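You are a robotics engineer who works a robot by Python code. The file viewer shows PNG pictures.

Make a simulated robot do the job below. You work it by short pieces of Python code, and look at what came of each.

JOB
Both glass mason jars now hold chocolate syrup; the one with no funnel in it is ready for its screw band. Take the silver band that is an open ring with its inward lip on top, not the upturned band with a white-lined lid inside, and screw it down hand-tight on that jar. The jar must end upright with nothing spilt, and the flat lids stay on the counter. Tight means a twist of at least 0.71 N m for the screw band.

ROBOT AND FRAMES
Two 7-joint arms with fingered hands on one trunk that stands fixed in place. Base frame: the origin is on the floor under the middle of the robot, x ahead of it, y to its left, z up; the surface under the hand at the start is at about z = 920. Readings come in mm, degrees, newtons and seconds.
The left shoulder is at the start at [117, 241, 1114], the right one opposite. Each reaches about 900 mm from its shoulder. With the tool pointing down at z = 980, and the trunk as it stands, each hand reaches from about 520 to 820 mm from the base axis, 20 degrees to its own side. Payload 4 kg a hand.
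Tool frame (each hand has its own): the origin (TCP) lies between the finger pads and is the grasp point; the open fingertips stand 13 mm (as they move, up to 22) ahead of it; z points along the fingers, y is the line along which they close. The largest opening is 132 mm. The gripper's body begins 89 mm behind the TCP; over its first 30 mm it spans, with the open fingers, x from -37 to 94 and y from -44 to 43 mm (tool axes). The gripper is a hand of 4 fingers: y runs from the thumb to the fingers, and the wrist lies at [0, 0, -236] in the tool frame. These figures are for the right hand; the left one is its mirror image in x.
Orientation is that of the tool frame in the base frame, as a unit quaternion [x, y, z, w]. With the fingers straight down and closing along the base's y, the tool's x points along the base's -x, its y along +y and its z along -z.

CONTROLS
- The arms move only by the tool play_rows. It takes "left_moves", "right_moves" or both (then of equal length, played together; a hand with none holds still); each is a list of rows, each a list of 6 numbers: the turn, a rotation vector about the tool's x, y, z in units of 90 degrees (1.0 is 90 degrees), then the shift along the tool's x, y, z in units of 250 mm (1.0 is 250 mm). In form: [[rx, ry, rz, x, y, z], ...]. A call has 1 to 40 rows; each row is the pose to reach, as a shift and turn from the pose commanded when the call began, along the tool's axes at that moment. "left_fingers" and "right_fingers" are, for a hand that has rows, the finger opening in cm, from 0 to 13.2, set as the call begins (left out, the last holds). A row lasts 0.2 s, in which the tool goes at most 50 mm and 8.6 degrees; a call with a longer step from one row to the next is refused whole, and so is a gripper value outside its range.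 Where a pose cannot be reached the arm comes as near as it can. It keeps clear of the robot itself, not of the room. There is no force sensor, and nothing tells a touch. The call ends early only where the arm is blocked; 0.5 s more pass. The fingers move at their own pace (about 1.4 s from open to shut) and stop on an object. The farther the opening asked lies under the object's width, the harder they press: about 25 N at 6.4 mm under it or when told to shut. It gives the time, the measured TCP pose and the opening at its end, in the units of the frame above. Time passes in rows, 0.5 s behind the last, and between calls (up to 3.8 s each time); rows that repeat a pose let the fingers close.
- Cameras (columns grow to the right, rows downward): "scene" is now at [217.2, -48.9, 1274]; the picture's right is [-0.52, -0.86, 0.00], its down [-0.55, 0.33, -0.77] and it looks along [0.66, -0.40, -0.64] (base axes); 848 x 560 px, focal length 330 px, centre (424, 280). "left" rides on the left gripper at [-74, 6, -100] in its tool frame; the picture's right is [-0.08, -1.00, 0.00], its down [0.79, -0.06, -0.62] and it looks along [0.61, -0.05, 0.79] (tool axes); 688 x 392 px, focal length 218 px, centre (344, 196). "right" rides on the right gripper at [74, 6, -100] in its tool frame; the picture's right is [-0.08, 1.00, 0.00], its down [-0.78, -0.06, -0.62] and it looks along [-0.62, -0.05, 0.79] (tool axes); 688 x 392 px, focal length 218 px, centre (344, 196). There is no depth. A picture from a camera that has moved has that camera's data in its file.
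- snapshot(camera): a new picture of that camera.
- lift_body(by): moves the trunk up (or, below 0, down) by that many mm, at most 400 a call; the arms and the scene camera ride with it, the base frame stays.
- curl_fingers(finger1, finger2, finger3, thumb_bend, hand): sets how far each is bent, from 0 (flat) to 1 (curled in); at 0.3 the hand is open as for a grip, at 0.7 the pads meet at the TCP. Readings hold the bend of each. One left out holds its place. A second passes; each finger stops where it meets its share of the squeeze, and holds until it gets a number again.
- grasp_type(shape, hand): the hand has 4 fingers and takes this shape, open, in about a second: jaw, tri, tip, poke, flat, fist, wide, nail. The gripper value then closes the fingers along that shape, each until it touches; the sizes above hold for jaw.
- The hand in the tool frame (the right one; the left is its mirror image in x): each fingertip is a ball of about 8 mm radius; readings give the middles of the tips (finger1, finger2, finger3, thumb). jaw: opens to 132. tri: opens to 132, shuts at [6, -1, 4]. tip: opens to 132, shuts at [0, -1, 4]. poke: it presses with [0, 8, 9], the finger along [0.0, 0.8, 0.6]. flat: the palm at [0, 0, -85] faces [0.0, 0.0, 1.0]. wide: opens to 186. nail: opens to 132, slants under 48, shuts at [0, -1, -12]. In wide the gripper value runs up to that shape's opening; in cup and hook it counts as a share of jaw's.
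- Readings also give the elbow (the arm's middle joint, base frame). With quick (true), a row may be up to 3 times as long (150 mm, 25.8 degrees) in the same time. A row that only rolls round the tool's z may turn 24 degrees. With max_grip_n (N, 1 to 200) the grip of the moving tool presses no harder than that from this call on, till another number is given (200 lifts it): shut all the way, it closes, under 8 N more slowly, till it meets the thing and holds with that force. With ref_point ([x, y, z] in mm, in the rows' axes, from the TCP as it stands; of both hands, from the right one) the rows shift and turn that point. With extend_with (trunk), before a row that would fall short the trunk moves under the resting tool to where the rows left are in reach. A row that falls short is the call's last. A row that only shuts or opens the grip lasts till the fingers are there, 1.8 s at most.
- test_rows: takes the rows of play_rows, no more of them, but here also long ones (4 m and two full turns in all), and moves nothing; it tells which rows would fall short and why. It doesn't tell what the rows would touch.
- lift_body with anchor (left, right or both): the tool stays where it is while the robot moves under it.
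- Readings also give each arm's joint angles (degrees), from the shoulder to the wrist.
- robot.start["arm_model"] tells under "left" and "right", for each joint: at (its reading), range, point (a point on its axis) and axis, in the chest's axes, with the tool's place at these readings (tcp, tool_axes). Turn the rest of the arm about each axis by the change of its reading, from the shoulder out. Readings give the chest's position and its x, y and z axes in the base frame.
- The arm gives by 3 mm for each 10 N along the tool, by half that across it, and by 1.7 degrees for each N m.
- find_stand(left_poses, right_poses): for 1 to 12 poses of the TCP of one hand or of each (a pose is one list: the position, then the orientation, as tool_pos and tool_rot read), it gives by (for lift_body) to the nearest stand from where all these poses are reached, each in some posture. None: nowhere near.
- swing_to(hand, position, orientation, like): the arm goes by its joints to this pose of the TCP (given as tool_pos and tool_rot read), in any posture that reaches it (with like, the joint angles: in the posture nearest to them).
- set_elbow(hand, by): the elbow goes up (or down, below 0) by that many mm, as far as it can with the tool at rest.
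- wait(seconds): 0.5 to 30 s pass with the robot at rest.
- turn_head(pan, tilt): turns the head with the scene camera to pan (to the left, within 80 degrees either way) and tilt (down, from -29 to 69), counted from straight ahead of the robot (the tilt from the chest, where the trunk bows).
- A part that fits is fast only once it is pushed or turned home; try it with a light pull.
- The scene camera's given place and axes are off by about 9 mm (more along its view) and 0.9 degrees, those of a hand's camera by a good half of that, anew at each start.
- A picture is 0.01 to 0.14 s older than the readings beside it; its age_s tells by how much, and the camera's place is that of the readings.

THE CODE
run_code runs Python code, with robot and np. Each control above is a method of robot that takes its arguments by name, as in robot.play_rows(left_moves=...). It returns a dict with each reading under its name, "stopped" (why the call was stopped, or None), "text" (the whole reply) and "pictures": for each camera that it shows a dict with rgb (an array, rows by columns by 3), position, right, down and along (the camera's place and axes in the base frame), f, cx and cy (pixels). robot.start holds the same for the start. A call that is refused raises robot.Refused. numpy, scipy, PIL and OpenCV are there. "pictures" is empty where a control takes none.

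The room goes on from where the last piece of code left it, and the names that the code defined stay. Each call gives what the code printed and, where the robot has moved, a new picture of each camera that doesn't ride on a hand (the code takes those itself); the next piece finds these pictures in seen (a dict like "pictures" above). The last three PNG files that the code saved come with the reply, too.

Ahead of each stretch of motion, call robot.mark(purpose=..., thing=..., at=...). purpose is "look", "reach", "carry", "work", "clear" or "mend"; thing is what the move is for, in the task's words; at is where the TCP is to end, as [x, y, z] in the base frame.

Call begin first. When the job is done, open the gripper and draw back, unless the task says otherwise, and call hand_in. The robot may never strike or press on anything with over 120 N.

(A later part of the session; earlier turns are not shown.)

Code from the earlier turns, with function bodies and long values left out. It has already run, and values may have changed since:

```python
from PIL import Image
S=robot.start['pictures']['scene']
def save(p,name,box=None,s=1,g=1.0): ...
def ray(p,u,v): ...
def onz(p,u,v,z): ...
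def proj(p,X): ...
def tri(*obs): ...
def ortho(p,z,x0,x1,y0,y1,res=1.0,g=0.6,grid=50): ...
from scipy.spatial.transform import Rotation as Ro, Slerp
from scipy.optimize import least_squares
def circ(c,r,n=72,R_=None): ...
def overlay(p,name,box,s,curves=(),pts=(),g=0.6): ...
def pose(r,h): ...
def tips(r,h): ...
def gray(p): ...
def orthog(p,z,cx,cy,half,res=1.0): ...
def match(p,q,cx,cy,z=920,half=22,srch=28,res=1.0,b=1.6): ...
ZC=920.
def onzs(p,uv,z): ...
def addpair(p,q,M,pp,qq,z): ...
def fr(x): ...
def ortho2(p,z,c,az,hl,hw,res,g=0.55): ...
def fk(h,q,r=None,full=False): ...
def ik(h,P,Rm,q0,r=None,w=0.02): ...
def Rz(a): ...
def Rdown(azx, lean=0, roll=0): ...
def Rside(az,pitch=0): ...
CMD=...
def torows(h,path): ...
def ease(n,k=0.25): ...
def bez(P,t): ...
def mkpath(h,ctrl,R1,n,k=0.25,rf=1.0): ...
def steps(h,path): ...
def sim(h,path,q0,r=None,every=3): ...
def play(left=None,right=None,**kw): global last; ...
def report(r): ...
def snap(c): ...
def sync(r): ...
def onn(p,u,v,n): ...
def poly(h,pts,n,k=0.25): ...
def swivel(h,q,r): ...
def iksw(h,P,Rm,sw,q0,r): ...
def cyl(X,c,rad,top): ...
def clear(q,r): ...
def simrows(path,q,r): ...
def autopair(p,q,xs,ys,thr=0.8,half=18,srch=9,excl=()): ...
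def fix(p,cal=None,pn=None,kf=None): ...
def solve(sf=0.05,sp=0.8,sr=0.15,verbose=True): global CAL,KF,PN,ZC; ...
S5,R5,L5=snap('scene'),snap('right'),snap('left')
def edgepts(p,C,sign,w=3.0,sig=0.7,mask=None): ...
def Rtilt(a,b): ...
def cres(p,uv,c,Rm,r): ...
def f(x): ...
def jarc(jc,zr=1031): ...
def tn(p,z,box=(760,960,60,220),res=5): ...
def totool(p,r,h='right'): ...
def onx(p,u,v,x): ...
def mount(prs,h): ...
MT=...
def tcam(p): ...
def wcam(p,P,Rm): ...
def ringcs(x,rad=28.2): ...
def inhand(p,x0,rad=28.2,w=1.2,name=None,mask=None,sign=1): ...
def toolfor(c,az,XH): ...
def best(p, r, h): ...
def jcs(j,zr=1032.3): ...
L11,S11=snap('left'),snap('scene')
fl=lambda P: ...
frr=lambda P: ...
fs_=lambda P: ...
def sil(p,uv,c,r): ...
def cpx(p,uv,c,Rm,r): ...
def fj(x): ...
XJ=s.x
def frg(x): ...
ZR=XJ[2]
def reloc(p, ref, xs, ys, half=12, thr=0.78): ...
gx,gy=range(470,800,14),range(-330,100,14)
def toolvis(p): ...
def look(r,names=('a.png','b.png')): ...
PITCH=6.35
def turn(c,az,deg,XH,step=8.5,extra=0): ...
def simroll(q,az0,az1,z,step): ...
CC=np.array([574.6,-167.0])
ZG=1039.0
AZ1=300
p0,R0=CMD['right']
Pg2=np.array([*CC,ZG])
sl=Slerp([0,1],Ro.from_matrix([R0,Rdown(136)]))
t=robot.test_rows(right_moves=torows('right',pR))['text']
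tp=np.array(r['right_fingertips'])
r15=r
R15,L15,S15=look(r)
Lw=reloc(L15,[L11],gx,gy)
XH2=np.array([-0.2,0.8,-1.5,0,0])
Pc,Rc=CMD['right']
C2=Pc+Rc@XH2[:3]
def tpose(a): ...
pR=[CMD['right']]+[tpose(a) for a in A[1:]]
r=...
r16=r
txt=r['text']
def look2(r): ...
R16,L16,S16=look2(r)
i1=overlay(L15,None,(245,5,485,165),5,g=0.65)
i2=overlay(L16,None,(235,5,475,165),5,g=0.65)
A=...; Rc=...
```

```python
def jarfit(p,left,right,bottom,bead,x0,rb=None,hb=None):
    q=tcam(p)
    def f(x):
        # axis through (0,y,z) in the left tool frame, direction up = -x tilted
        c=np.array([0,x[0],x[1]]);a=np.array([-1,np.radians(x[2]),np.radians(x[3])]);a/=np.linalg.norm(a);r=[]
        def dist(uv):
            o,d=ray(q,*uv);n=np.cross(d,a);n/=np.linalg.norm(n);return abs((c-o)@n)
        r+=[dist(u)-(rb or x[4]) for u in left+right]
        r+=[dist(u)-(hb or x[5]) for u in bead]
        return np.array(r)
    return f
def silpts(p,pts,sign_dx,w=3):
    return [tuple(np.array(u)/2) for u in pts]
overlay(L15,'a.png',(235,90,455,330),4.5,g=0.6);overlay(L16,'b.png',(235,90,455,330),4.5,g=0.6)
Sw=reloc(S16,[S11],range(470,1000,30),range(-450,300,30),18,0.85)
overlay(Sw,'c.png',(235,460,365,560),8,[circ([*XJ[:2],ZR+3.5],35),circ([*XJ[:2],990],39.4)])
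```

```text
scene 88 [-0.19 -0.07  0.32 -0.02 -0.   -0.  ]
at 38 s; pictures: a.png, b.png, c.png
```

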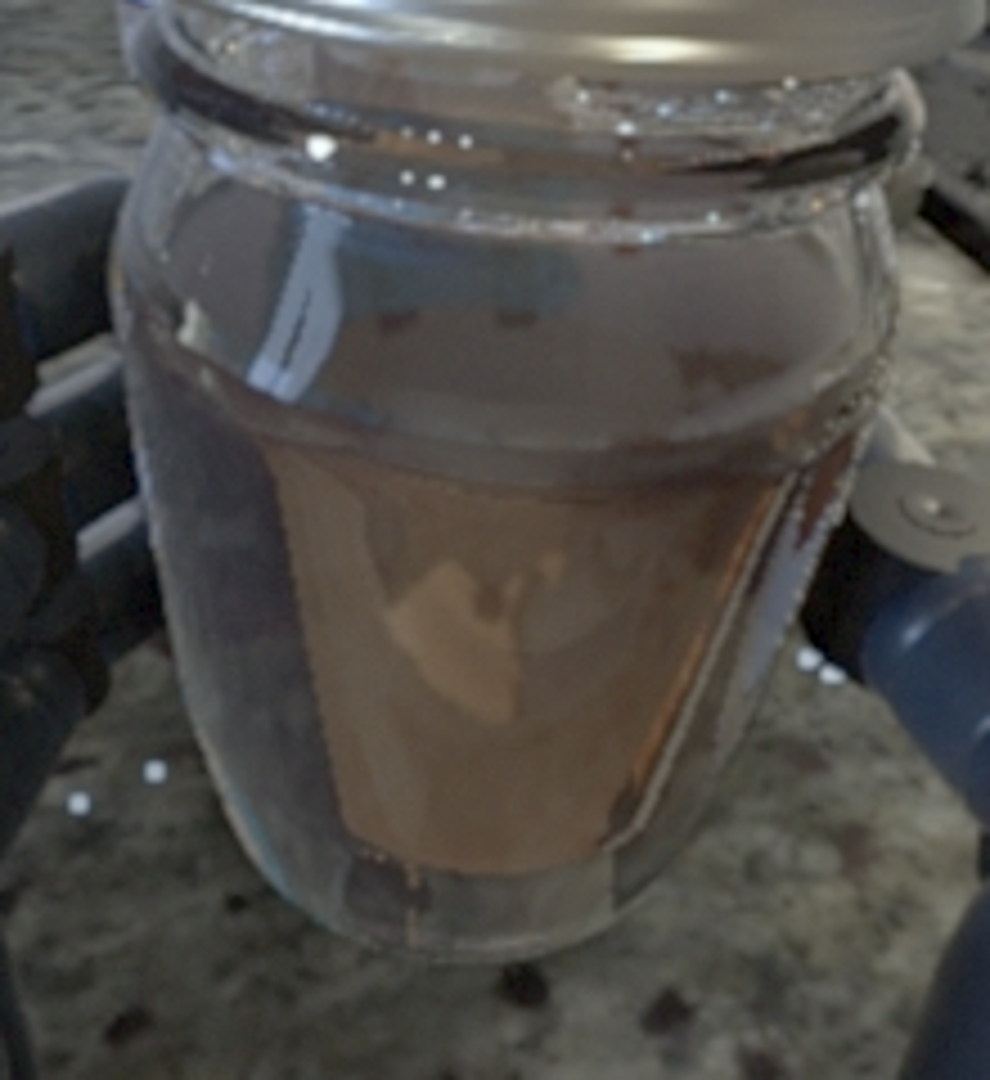

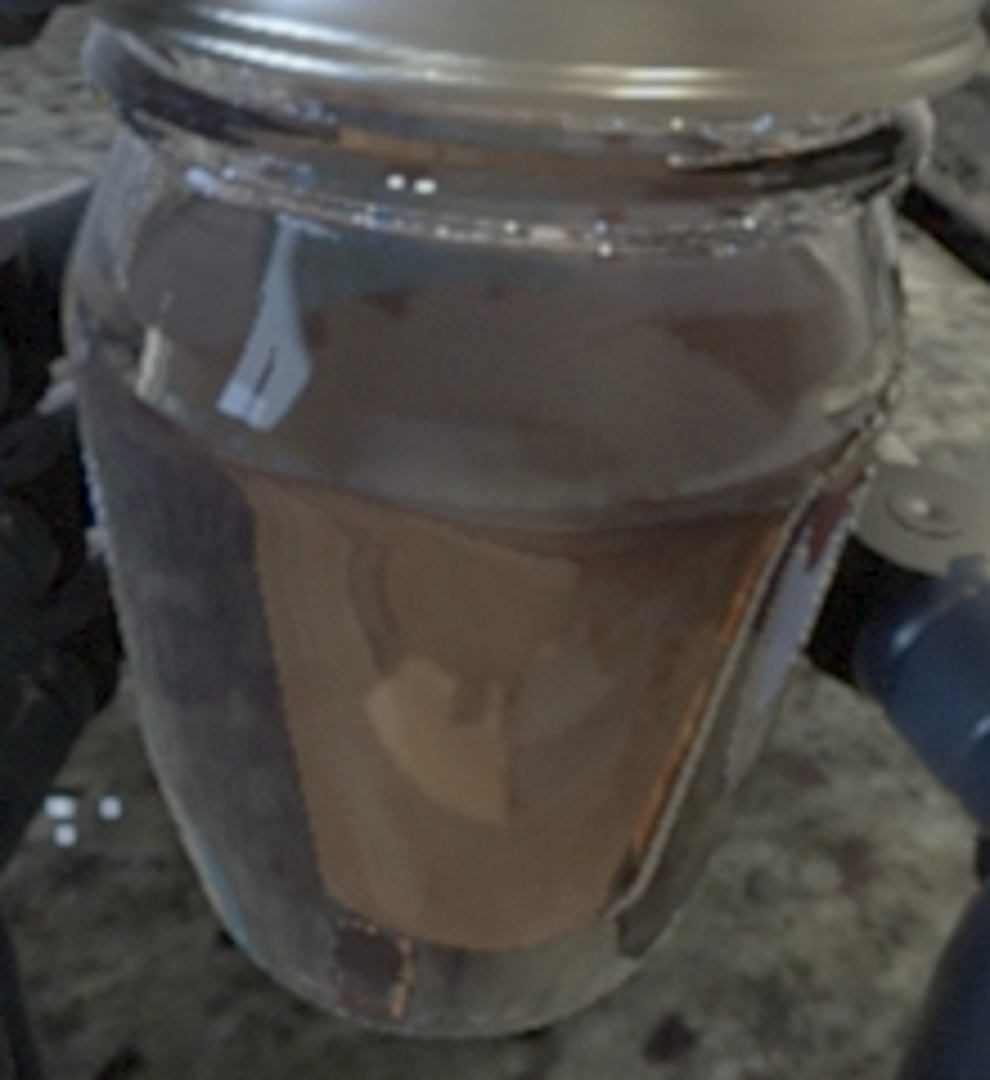

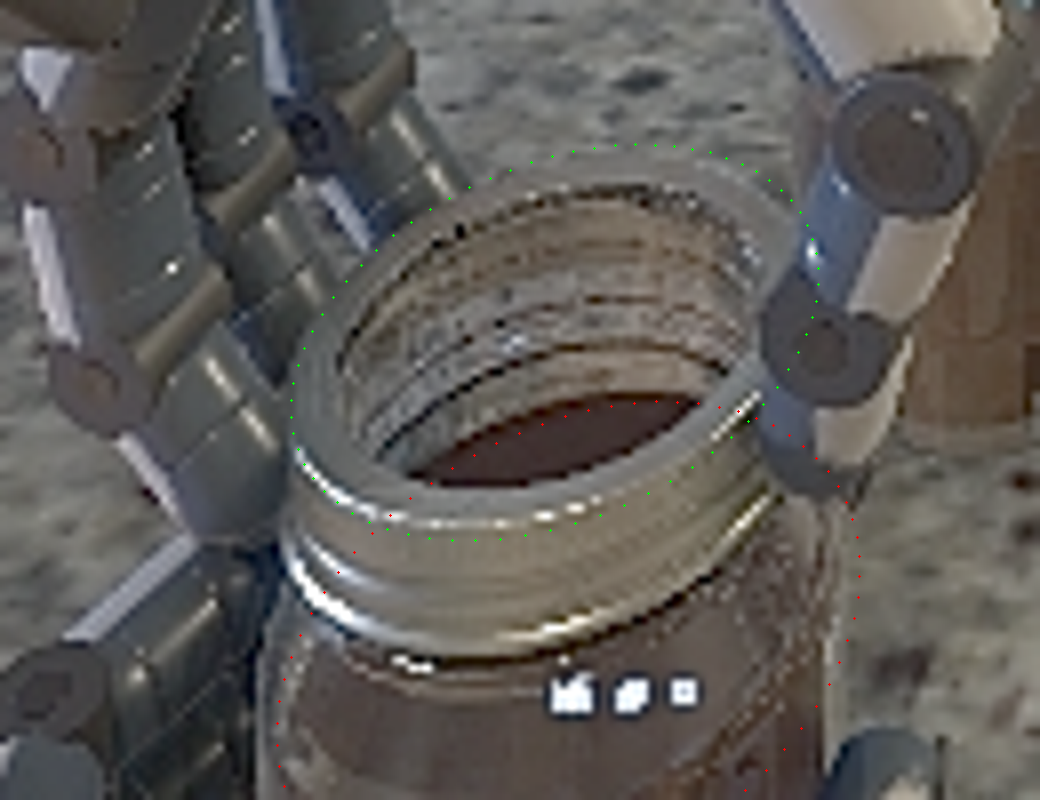

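```python
g=lambda P:[tuple(u) for u in np.array(P,float)/4.5+[235,90]]
def axfit(p,body,bead,bot,prm=None):
    q=tcam(p)
    def f(x):
        rb,rd,rbot,hbot=prm if prm is not None else (39.0,x[4],x[5],47.0)
        c=np.array([0,x[0],x[1]]);a=np.array([-1,np.radians(x[2]),np.radians(x[3])]);a/=np.linalg.norm(a);r=[]
        def dist(uv):
            o,d=ray(q,*uv);n=np.cross(d,a);n/=np.linalg.norm(n);return abs((c-o)@n)
        r+=[dist(u)-rb for u in body]+[dist(u)-rd for u in bead]
        e1=np.cross(a,[0,1,0]);e1/=np.linalg.norm(e1);B=np.c_[e1,np.cross(a,e1),a]
        r+=list(cpx(q,np.array(bot),c-hbot*a,B,rbot))
        if prm is None: r+=[x[2]/0.3,x[3]/0.3]
        return np.array(r)
    s=least_squares(f,[0,-3,0.1,0.1,35,36][:6 if prm is None else 4],jac='3-point');print(s.x.round(2),s.fun.round(1));return s.x
x15=axfit(L15,g([[122,370],[138,470],[160,590],[183,690],[873,420],[838,520],[790,635],[735,750]]),g([[124,40],[924,122]]),g([[370,950],[470,965],[560,950]]))
x16=axfit(L16,g([[70,370],[88,480],[115,600],[145,735],[872,480],[830,590],[775,715],[728,820]]),g([[82,60],[936,130]]),g([[350,1020],[460,1040],[560,1018]]),(39.0,x15[4],x15[5],47.0))
```

```text
[-5.600e-01 -4.930e+00 -3.000e-02 -3.000e-02  3.455e+01  3.650e+01] [ 0.   0.2  0.2 -0.4  0.1  0.5  0.2 -0.9 -0.   0.   0.1 -0.1  0.  -0.1
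 -0.1]
[  1.38 -12.52  -0.51   1.47] [ 0.1  0.4  0.  -0.4  0.2  0.3 -0.1 -0.6 -0.3 -0.3 -0.3  0.2  0.4]
at 38 s; pictures: none, as the robot has not moved
```

```python
def tp2(a,dz): 
    P,Rm=tpose(a);return P-[0,0,dz],Rm
pR=[tp2(171,2.5),tp2(173.5,4),tp2(176,4),tp2(178,4)]
robot.mark(purpose='work',thing='silver screw band',at=pR[-1][0].round(1).tolist())
r=play(right=pR);r17=r;DONE=178.
R17,L17,S17=look2(r)
def camlag(p,h):
    pos,A=MT[h];Rc=Ro.from_matrix(np.c_[p['right'],p['down'],p['along']]@A.T).as_matrix()
    print(h,'by picture',(p['position']-Rc@pos-CMD[h][0]).round(1),np.degrees(Ro.from_matrix(Rc@CMD[h][1].T).as_rotvec()).round(2))
camlag(L17,'left');camlag(R17,'right')
overlay(L17,'c.png',(235,90,455,330),4.5,g=0.6)
```

```text
t 39.0 stopped None
left [ 579.8 -171.1  965.5] dpos [ 3.5 -3.9  1.5] drot [ 0.4  -0.12 -1.87] open 62.9 q [99.7, 18.5, 68.5, 110.4, -35.7, 42.2, 29.5] elbow [447.8, 323.1, 1080.2]
   tips [[-23.3, 40.4, 6.3], [0.1, 40.1, 5.9], [23.1, 39.6, 6.0], [-0.7, -40.5, 3.3]] [0.5, 0.5, 0.51, 0.5]
right [ 573.7 -161.6 1035.6] dpos [0.7 5.9 3.7] drot [ 1.01 -0.3   1.95] open 59.8 q [159.3, 19.5, 35.0, 95.8, -36.2, -66.1, 4.3] elbow [322.8, -340.1, 1373.4]
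   tips [[23.3, 33.2, 4.9], [0.5, 42.7, 4.8], [-23.1, 35.8, 5.6], [0.3, -41.7, 3.6]] [0.55, 0.49, 0.53, 0.51]
left 36 [ 1.07 -0.23 -1.28  0.11  0.13  0.08]
left by picture [ 3.9 -5.1  1.2] [ 0.29 -0.16 -1.84]
right by picture [-0.7  4.9  4. ] [ 1.07 -0.4   1.75]
at 39 s; pictures: scene, a.png, b.png, c.png
```

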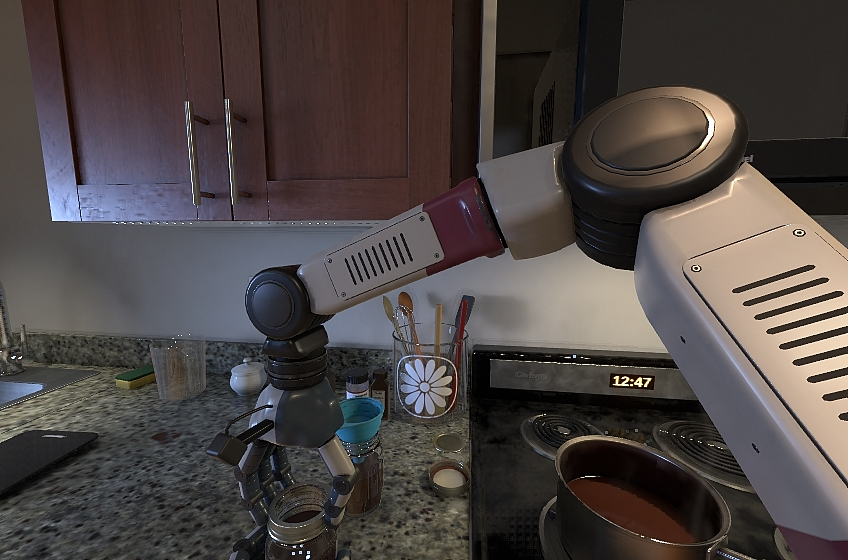

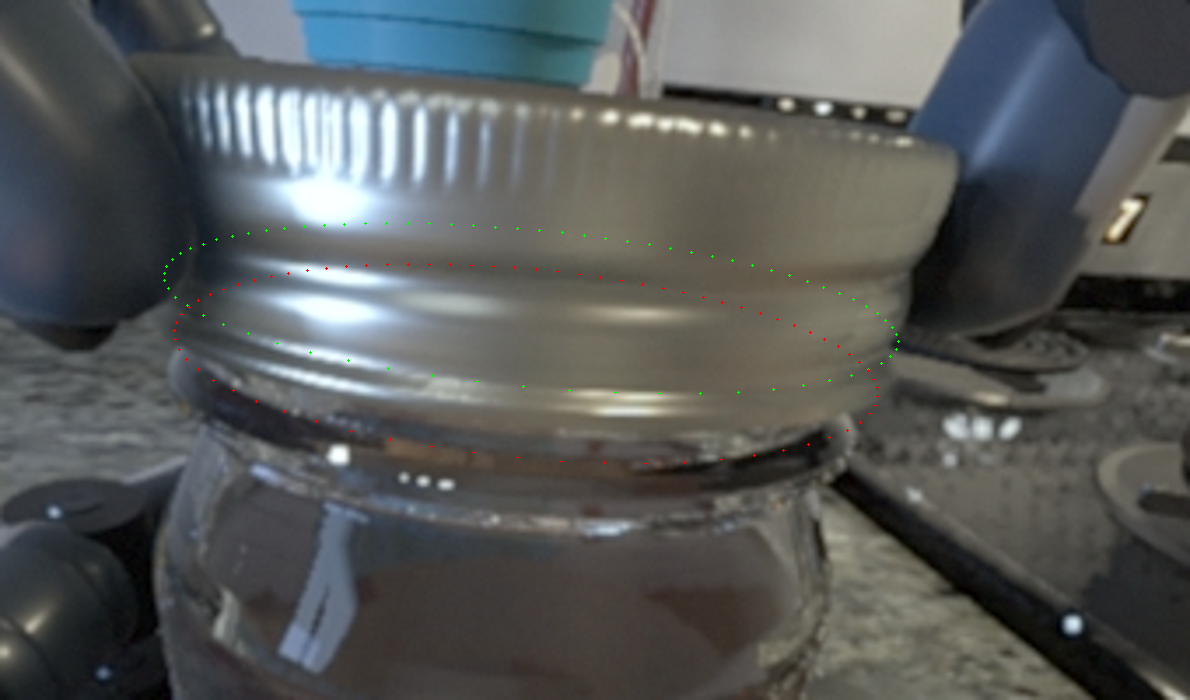

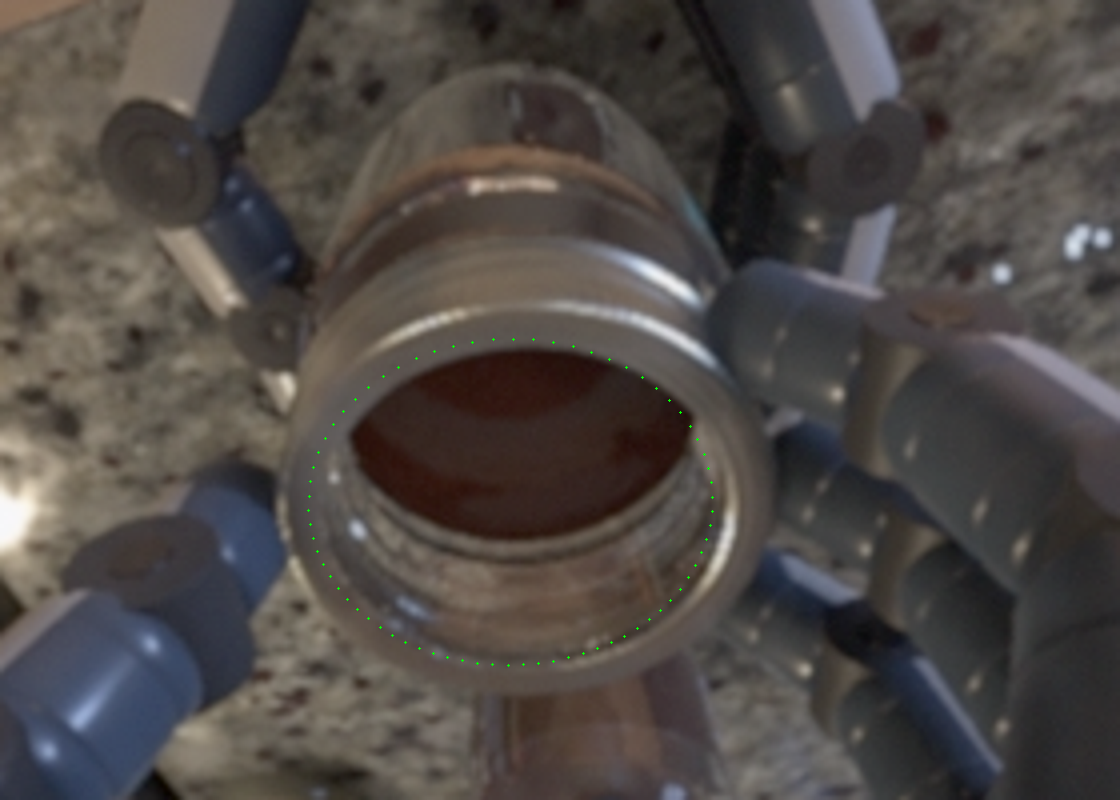

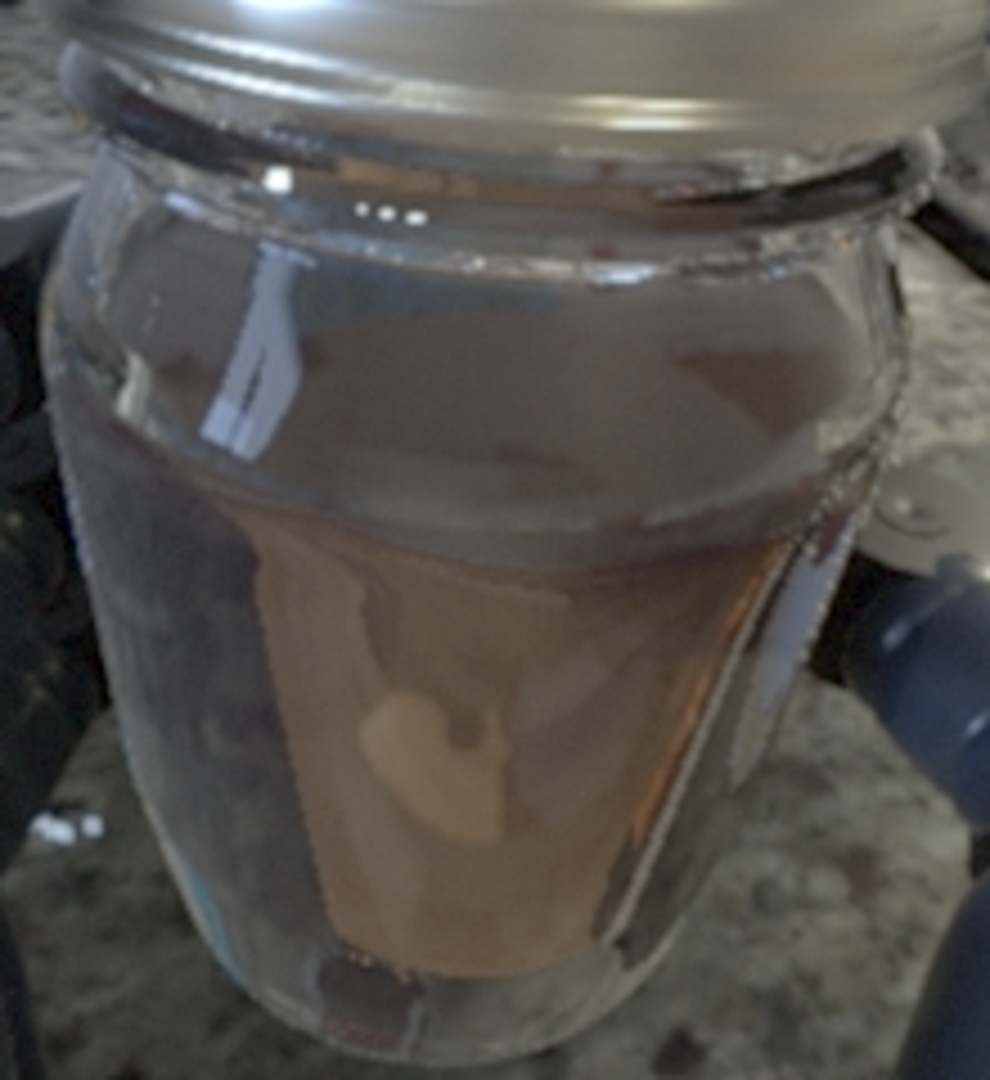

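```python
x17=axfit(L17,g([[50,400],[68,510],[97,640],[130,780],[872,500],[825,620],[770,745],[720,850]]),g([[60,80],[940,160]]),g([[340,1045],[450,1066],[560,1040]]),(39.0,x15[4],x15[5],47.0))
PL,RL=pose(r17,'left');a=np.array([-1,np.radians(x17[2]),np.radians(x17[3])]);print('jar axis',(RL@a).round(3),'centre',(PL+RL@[0,x17[0],x17[1]]).round(1))
PRm,RRm=pose(r17,'right')
Pm=PRm-[0,0.5,0.5];Rm0=Rz(-0.4)@RRm
Pend=np.array([560,-200,1130.]);Rend=Rdown(165)
sl=Slerp([0,0.45,1],Ro.from_matrix([Rm0,Rm0,Rend]))
up=[(bez([Pm,Pm+[0,0,60],Pm+[0,0,85],Pend],t),sl(t).as_matrix()) for t in (0.04,0.13,0.27,0.44,0.58,0.69,0.8,0.9,0.97,1)]
print(steps('right',[(Pm,Rm0)]+up));simrows(up,np.array(r17['right_joint angles']),r17)
print(robot.test_rows(right_moves=torows('right',[(Pm,Rm0)]+up))['text'])
```

```text
[  2.39 -15.52  -0.94   1.17] [ 0.   0.4  0.2 -0.2 -0.   0.3  0.1 -0.5 -0.3 -0.1 -0.6  0.2  0.5]
jar axis [-0.005 -0.033  1.   ] centre [ 573.3 -156.8  965.6]
(np.float64(19.68059155933935), np.float64(9.800461998412732))
   [ 574. -162. 1042.] w [ 573. -166. 1278.] el [ 322. -338. 1374.] {'cab': 140, 'pot': 254, 'fun': 66, 'hold': 332} [159.  19.  35.  95. -36. -67.   4.] 36
   [ 574. -162. 1057.] w [ 573. -166. 1293.] el [ 318. -338. 1377.] {'cab': 135, 'pot': 257, 'fun': 66, 'hold': 332} [160.  19.  36.  93. -35. -69.   4.] 36
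   [ 573. -163. 1076.] w [ 572. -167. 1313.] el [ 313. -338. 1382.] {'cab': 128, 'pot': 259, 'fun': 66, 'hold': 332} [161.  19.  37.  92. -34. -72.   3.] 36
   [ 573. -165. 1096.] w [ 571. -169. 1332.] el [ 307. -339. 1386.] {'cab': 123, 'pot': 259, 'fun': 66, 'hold': 330} [163.  19.  37.  90. -33. -75.   2.] 37
   [ 571. -169. 1108.] w [ 570. -173. 1344.] el [ 306. -346. 1383.] {'cab': 119, 'pot': 253, 'fun': 79, 'hold': 321} [162.  21.  39.  89. -35. -78.  -7.] 39
   [ 569. -175. 1116.] w [ 569. -177. 1352.] el [ 306. -354. 1381.] {'cab': 117, 'pot': 248, 'fun': 88, 'hold': 313} [162.  22.  41.  88. -36. -80. -15.] 42
   [ 567. -182. 1122.] w [ 567. -183. 1358.] el [ 304. -362. 1378.] {'cab': 114, 'pot': 243, 'fun': 95, 'hold': 305} [162.  24.  43.  88. -38. -82. -22.] 44
   [ 564. -190. 1127.] w [ 564. -190. 1363.] el [ 302. -371. 1375.] {'cab': 110, 'pot': 237, 'fun': 92, 'hold': 297} [162.  26.  44.  89. -40. -83. -29.] 46
   [ 561. -197. 1129.] w [ 561. -197. 1365.] el [ 300. -379. 1373.] {'cab': 108, 'pot': 233, 'fun': 89, 'hold': 292} [162.  27.  45.  89. -41. -84. -34.] 48
   [ 560. -200. 1130.] w [ 560. -200. 1366.] el [ 299. -382. 1372.] {'cab': 106, 'pot': 231, 'fun': 88, 'hold': 290} [162.  28.  45.  89. -41. -85. -36.] 49
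every row is in reach
right fingertips at the last pose, as now bent (base frame): [[546.0, -162.0, 1125.0], [571.0, -159.0, 1125.0], [591.0, -171.0, 1125.0], [549.0, -240.0, 1127.0]]
at 39 s; pictures: scene
```

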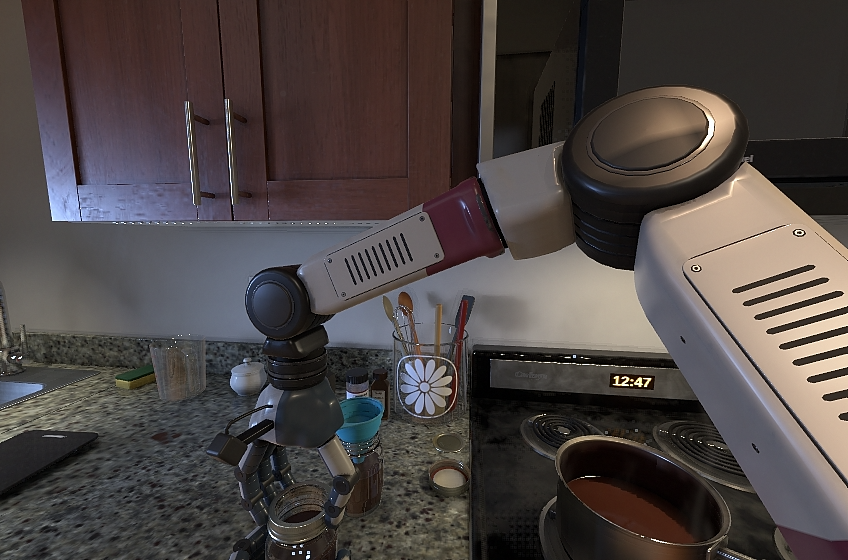

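```python
p0,R0=CMD['left'];PLe=p0-120*R0[:,2]+[0,0,25]
pL=[(p0,R0)]+[(bez([p0,p0-70*R0[:,2],PLe],t),R0) for t in ease(7)]
pr0,Rr0=CMD['right']
pR=[(pr0,Rr0)]+[(pr0+[0,0,2.5*min(1,(i+1)/2)],Rr0) for i in range(7)]
t=robot.test_rows(left_moves=torows('left',pL),right_moves=torows('right',pR))['text'];print(t);assert t.startswith('every row')
robot.mark(purpose='clear',thing='the jar with no funnel (left hand lets go)',at=PLe.round(1).tolist())
r=play(pL,pR,left_fingers=13.2);r18=r;txt=r['text'];print(txt[txt.find('right_elbow'):])
L18=snap('left');R18=snap('right');camlag(L18,'left');camlag(R18,'right')
save(L18,'a.png',None,2,0.7)
```

```text
every row is in reach
left fingertips at the last pose, as now bent (base frame): [[543.0, -51.0, 1013.0], [543.0, -51.0, 990.0], [543.0, -51.0, 967.0], [475.0, -95.0, 990.0]]
right fingertips at the last pose, as now bent (base frame): [[589.0, -130.0, 1029.0], [609.0, -145.0, 1029.0], [616.0, -168.0, 1029.0], [538.0, -189.0, 1031.0]]
t 42.3 stopped None
left [506.2 -68.3 989.8] dpos [-1.3  0.6  0.8] drot [ 0.18 -0.18 -0.2 ] open 132.1 q [103.6, 36.3, 63.3, 135.2, -36.7, 49.8, 24.1] elbow [404.2, 424.3, 1100.1]
   tips [[-23.2, 74.0, 5.4], [0.1, 74.6, 5.3], [22.9, 73.8, 4.7], [-0.2, -76.3, 4.1]] [0.3, 0.3, 0.3, 0.29]
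right [ 573.6 -166.4 1036.7] dpos [0.6 1.1 2.3] drot [ 0.7  -0.39 -0.31] open 59.8 q [159.7, 19.4, 34.3, 95.7, -36.1, -66.1, 5.7] elbow [321.0, -337.5, 1372.6]
   tips [[22.7, 33.2, 5.1], [0.5, 42.7, 4.8], [-23.1, 35.8, 5.6], [0.3, -41.7, 3.6]] [0.55, 0.49, 0.53, 0.51]
right_elbow: [321.0, -337.5, 1372.6]
left joints allow a turn about the tool's z of: [210.0, -260.0]
right joints allow a turn about the tool's z of: [180.0, -200.0]
trunk travel left (down, up): [-134.0, 218.0]
chest position: [93.9, -0.3, 1122.7]
chest axes: [[0.9686, -0.0001, -0.2487], [0.0, 1.0, -0.0005], [0.2487, 0.0005, 0.9686]]
head pan, tilt: [-38.1, 8.1]
left by picture [-2.4  0.4  2. ] [ 0.07 -0.09 -0.26]
right by picture [-0.3  2.8  2.2] [ 0.68 -0.48 -0.28]
at 42 s; pictures: scene, a.png
```

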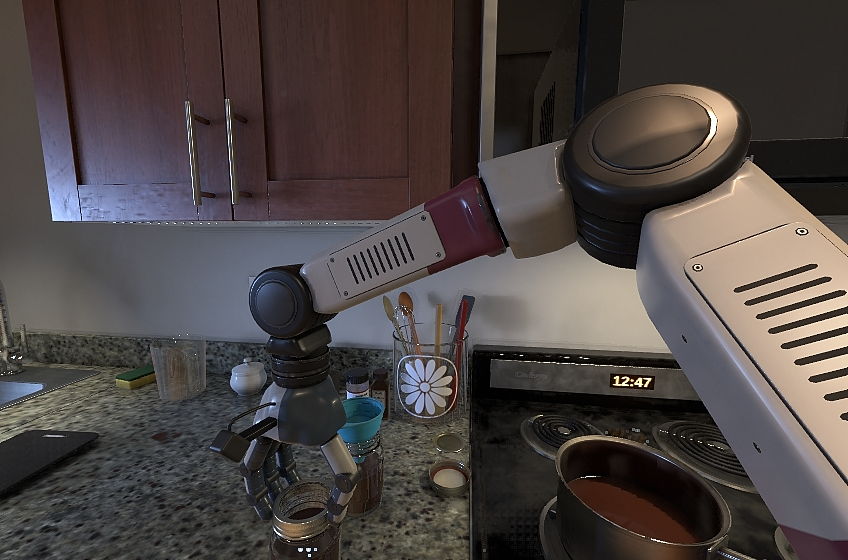

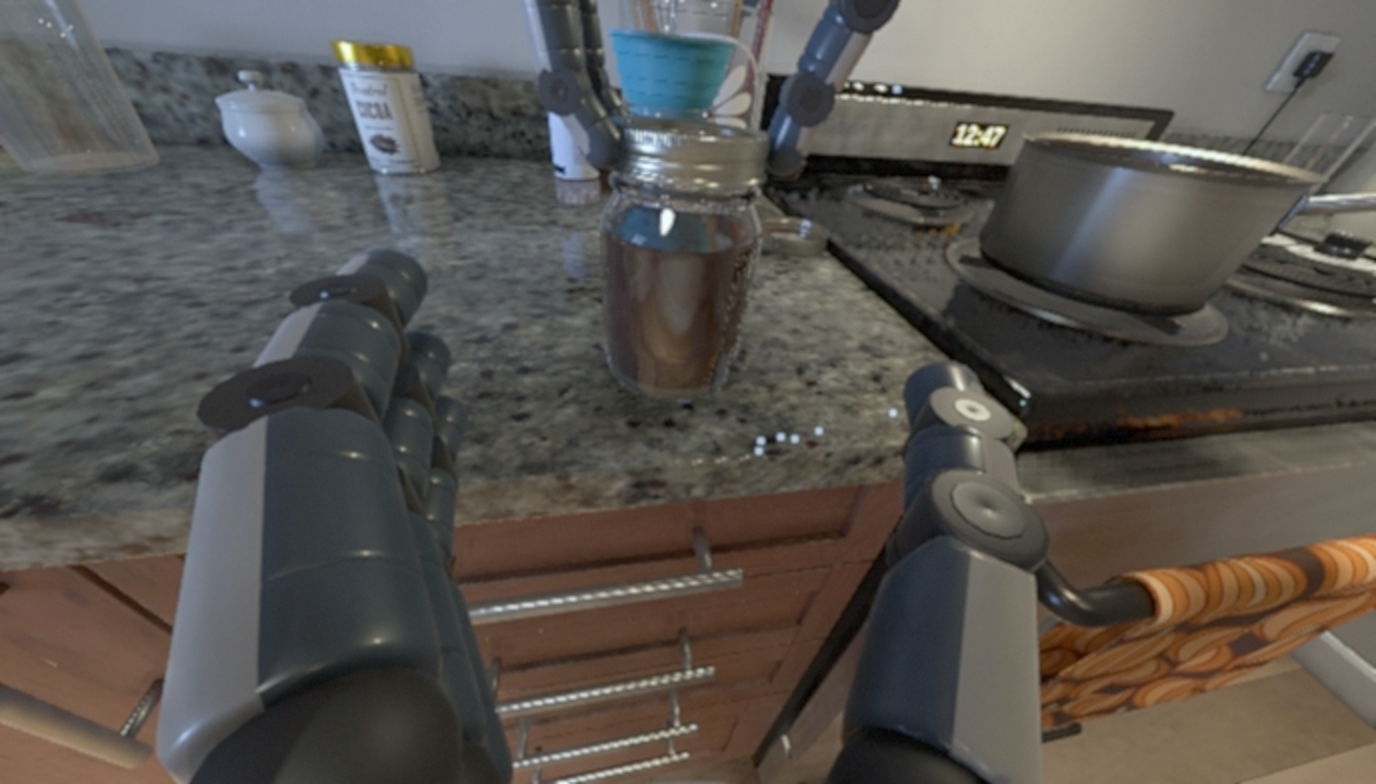

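```python
p0,R0=CMD['right'];Pend=np.array([556,-195,1135.]);Rend=Rdown(150)
sl=Slerp([0,0.45,1],Ro.from_matrix([R0,R0,Rend]))
pR=[(p0,R0)]+[(bez([p0,p0+[0,0,60],p0+[0,0,90],Pend],t),sl(t).as_matrix()) for t in (0.05,0.15,0.3,0.47,0.63,0.78,0.91,1)]
print(steps('right',pR));t=robot.test_rows(right_moves=torows('right',pR))['text'];print(t);assert t.startswith('every row')
robot.mark(purpose='clear',thing='silver screw band',at=Pend.tolist())
r=play(right=pR,right_fingers=11);r19=r;txt=r['text'];print(txt[txt.find('right_elbow'):])
L19,R19,S19=snap('left'),snap('right'),snap('scene')
Lw=reloc(L19,[L5,S],gx,gy,thr=0.75)
overlay(Lw,'a.png',(270,30,420,215),5.5,[circ([*XJ[:2],ZR-12.5],36.4),circ([*XJ[:2],ZC+5],37)],g=0.7)
save(R19,'b.png',None,2,0.7)
Image.fromarray(np.hstack([np.array(overlay(p,None,(260,280,500,560),2.8,g=0.7)) for p in(S5,S19)])).save('c.png')
```

```text
(np.float64(21.19015754603865), np.float64(8.145454545454546))
every row is in reach
right fingertips at the last pose, as now bent (base frame): [[553.0, -154.0, 1130.0], [577.0, -159.0, 1130.0], [594.0, -175.0, 1130.0], [535.0, -230.0, 1132.0]]
t 45.8 stopped None
left [506.6 -68.8 989.5] dpos [-0.9  0.1  0.5] drot [ 0.14 -0.07 -0.09] open 132.1 q [103.8, 36.3, 63.3, 135.3, -36.5, 49.8, 23.9] elbow [408.3, 424.2, 1097.2]
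   tips [[-23.2, 74.0, 5.4], [0.1, 74.6, 5.3], [22.9, 73.8, 4.7], [-0.2, -76.3, 4.1]] [0.3, 0.3, 0.3, 0.29]
right [ 556.  -195.7 1136. ] dpos [ 0.  -0.7  1. ] drot [ 0.05 -0.25  0.09] open 111.0 q [160.2, 30.1, 50.9, 89.9, -44.6, -87.9, -17.9] elbow [303.6, -392.6, 1363.4]
   tips [[22.9, 62.7, 5.3], [1.0, 63.5, 5.9], [-22.7, 62.0, 5.9], [-0.2, -64.9, 4.3]] [0.37, 0.36, 0.37, 0.37]
right_elbow: [303.6, -392.6, 1363.4]
right joints allow a turn about the tool's z of: [200.0, -170.0]
trunk travel left (down, up): [-134.0, 218.0]
chest position: [96.0, 1.2, 1123.1]
chest axes: [[0.9678, 0.0, -0.2517], [0.0, 1.0, -0.0002], [0.2517, 0.0001, 0.9678]]
head pan, tilt: [-38.1, 8.1]
left 318 [-0.46 -0.32  0.48  0.05  0.06  0.06]
at 46 s; pictures: scene, a.png, b.png, c.png
```

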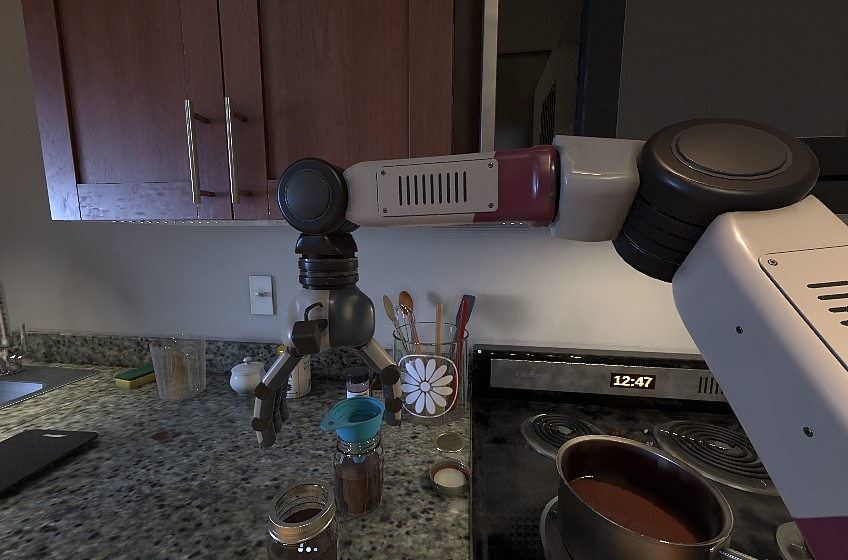

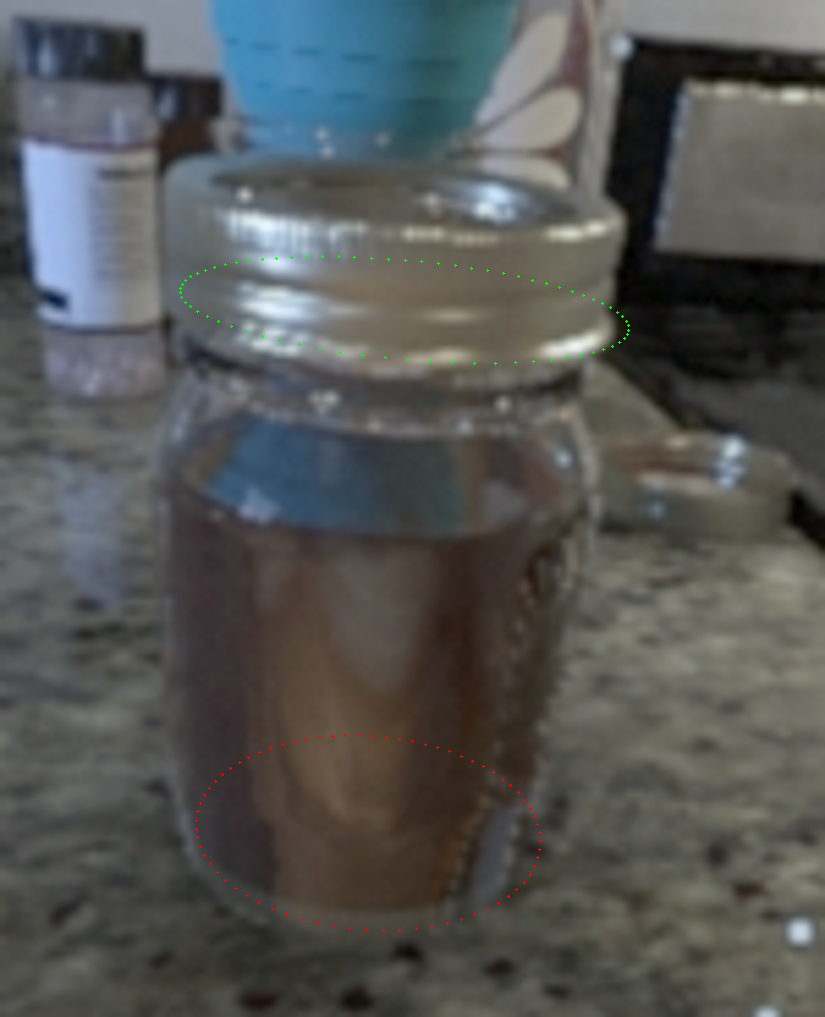

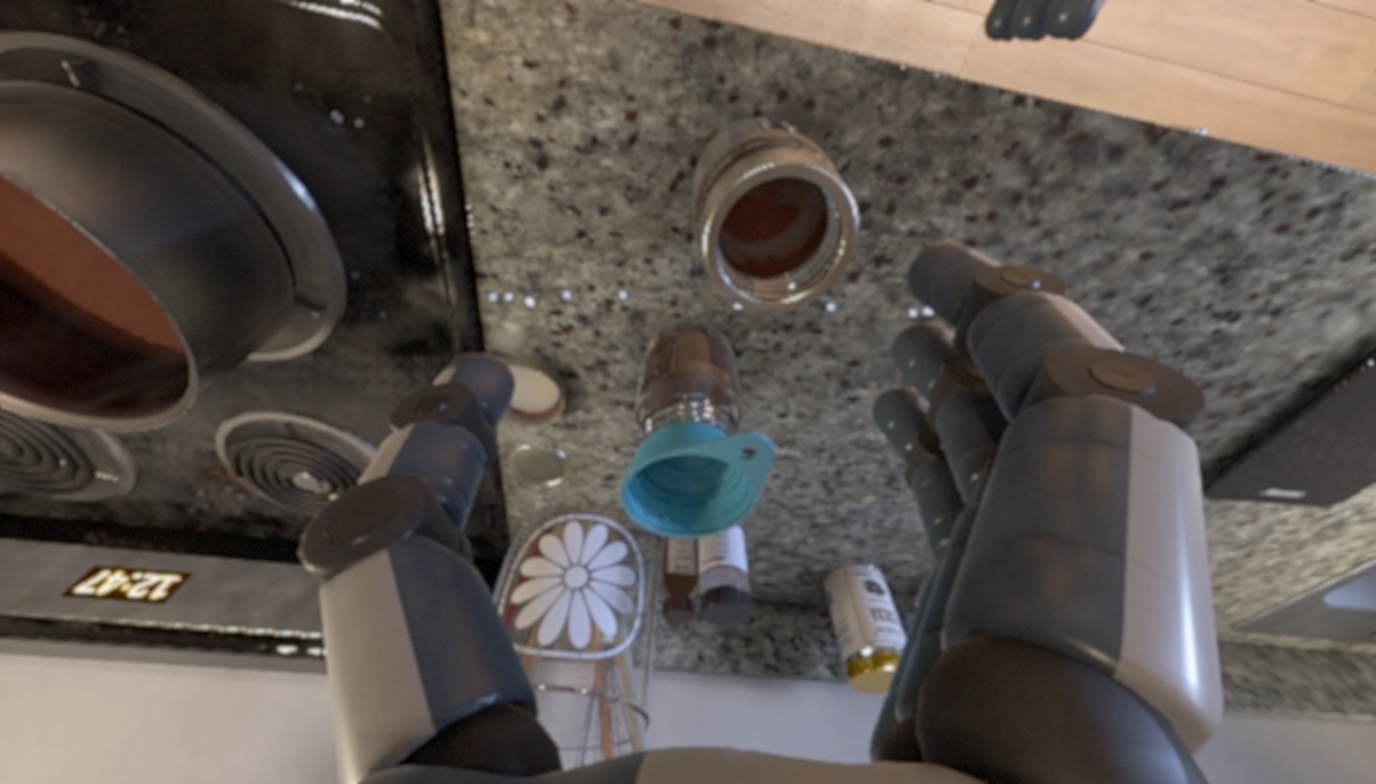

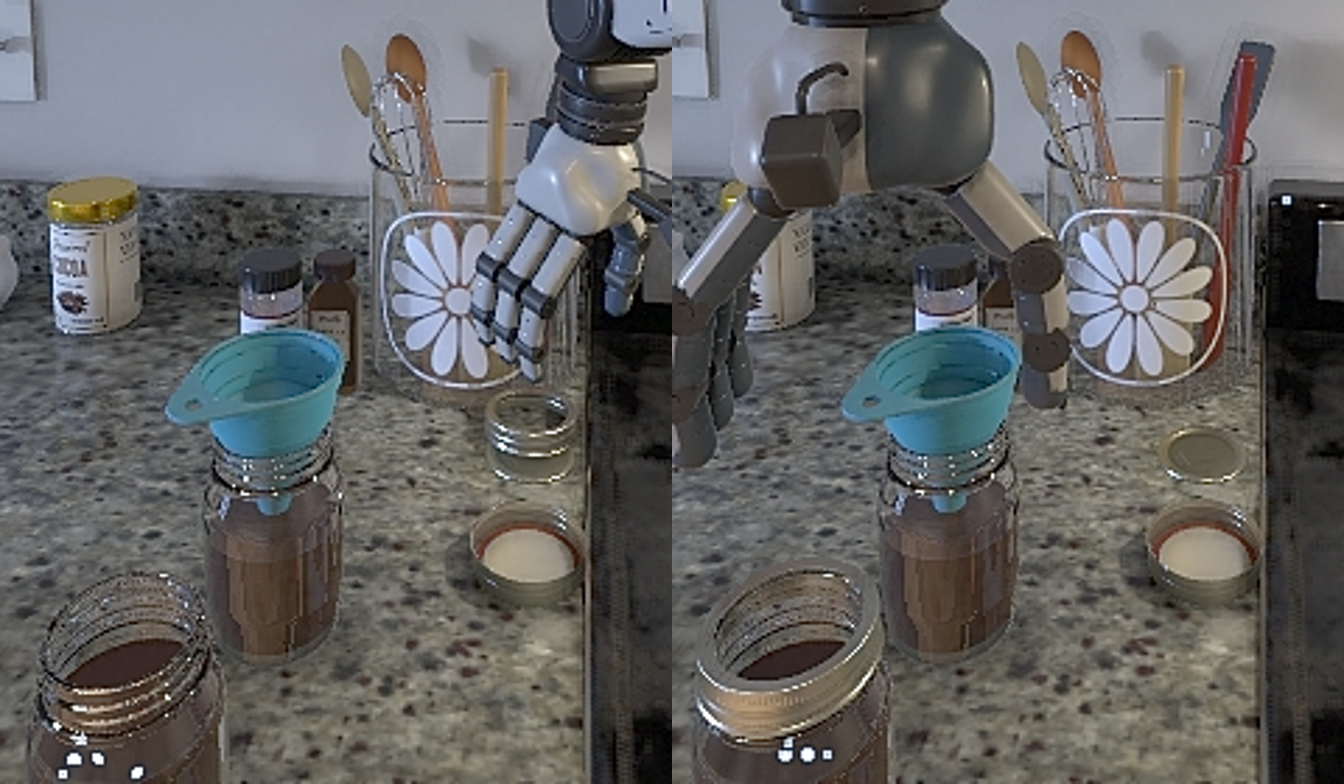

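Request:
hand_in()

```text
Handed in.
```

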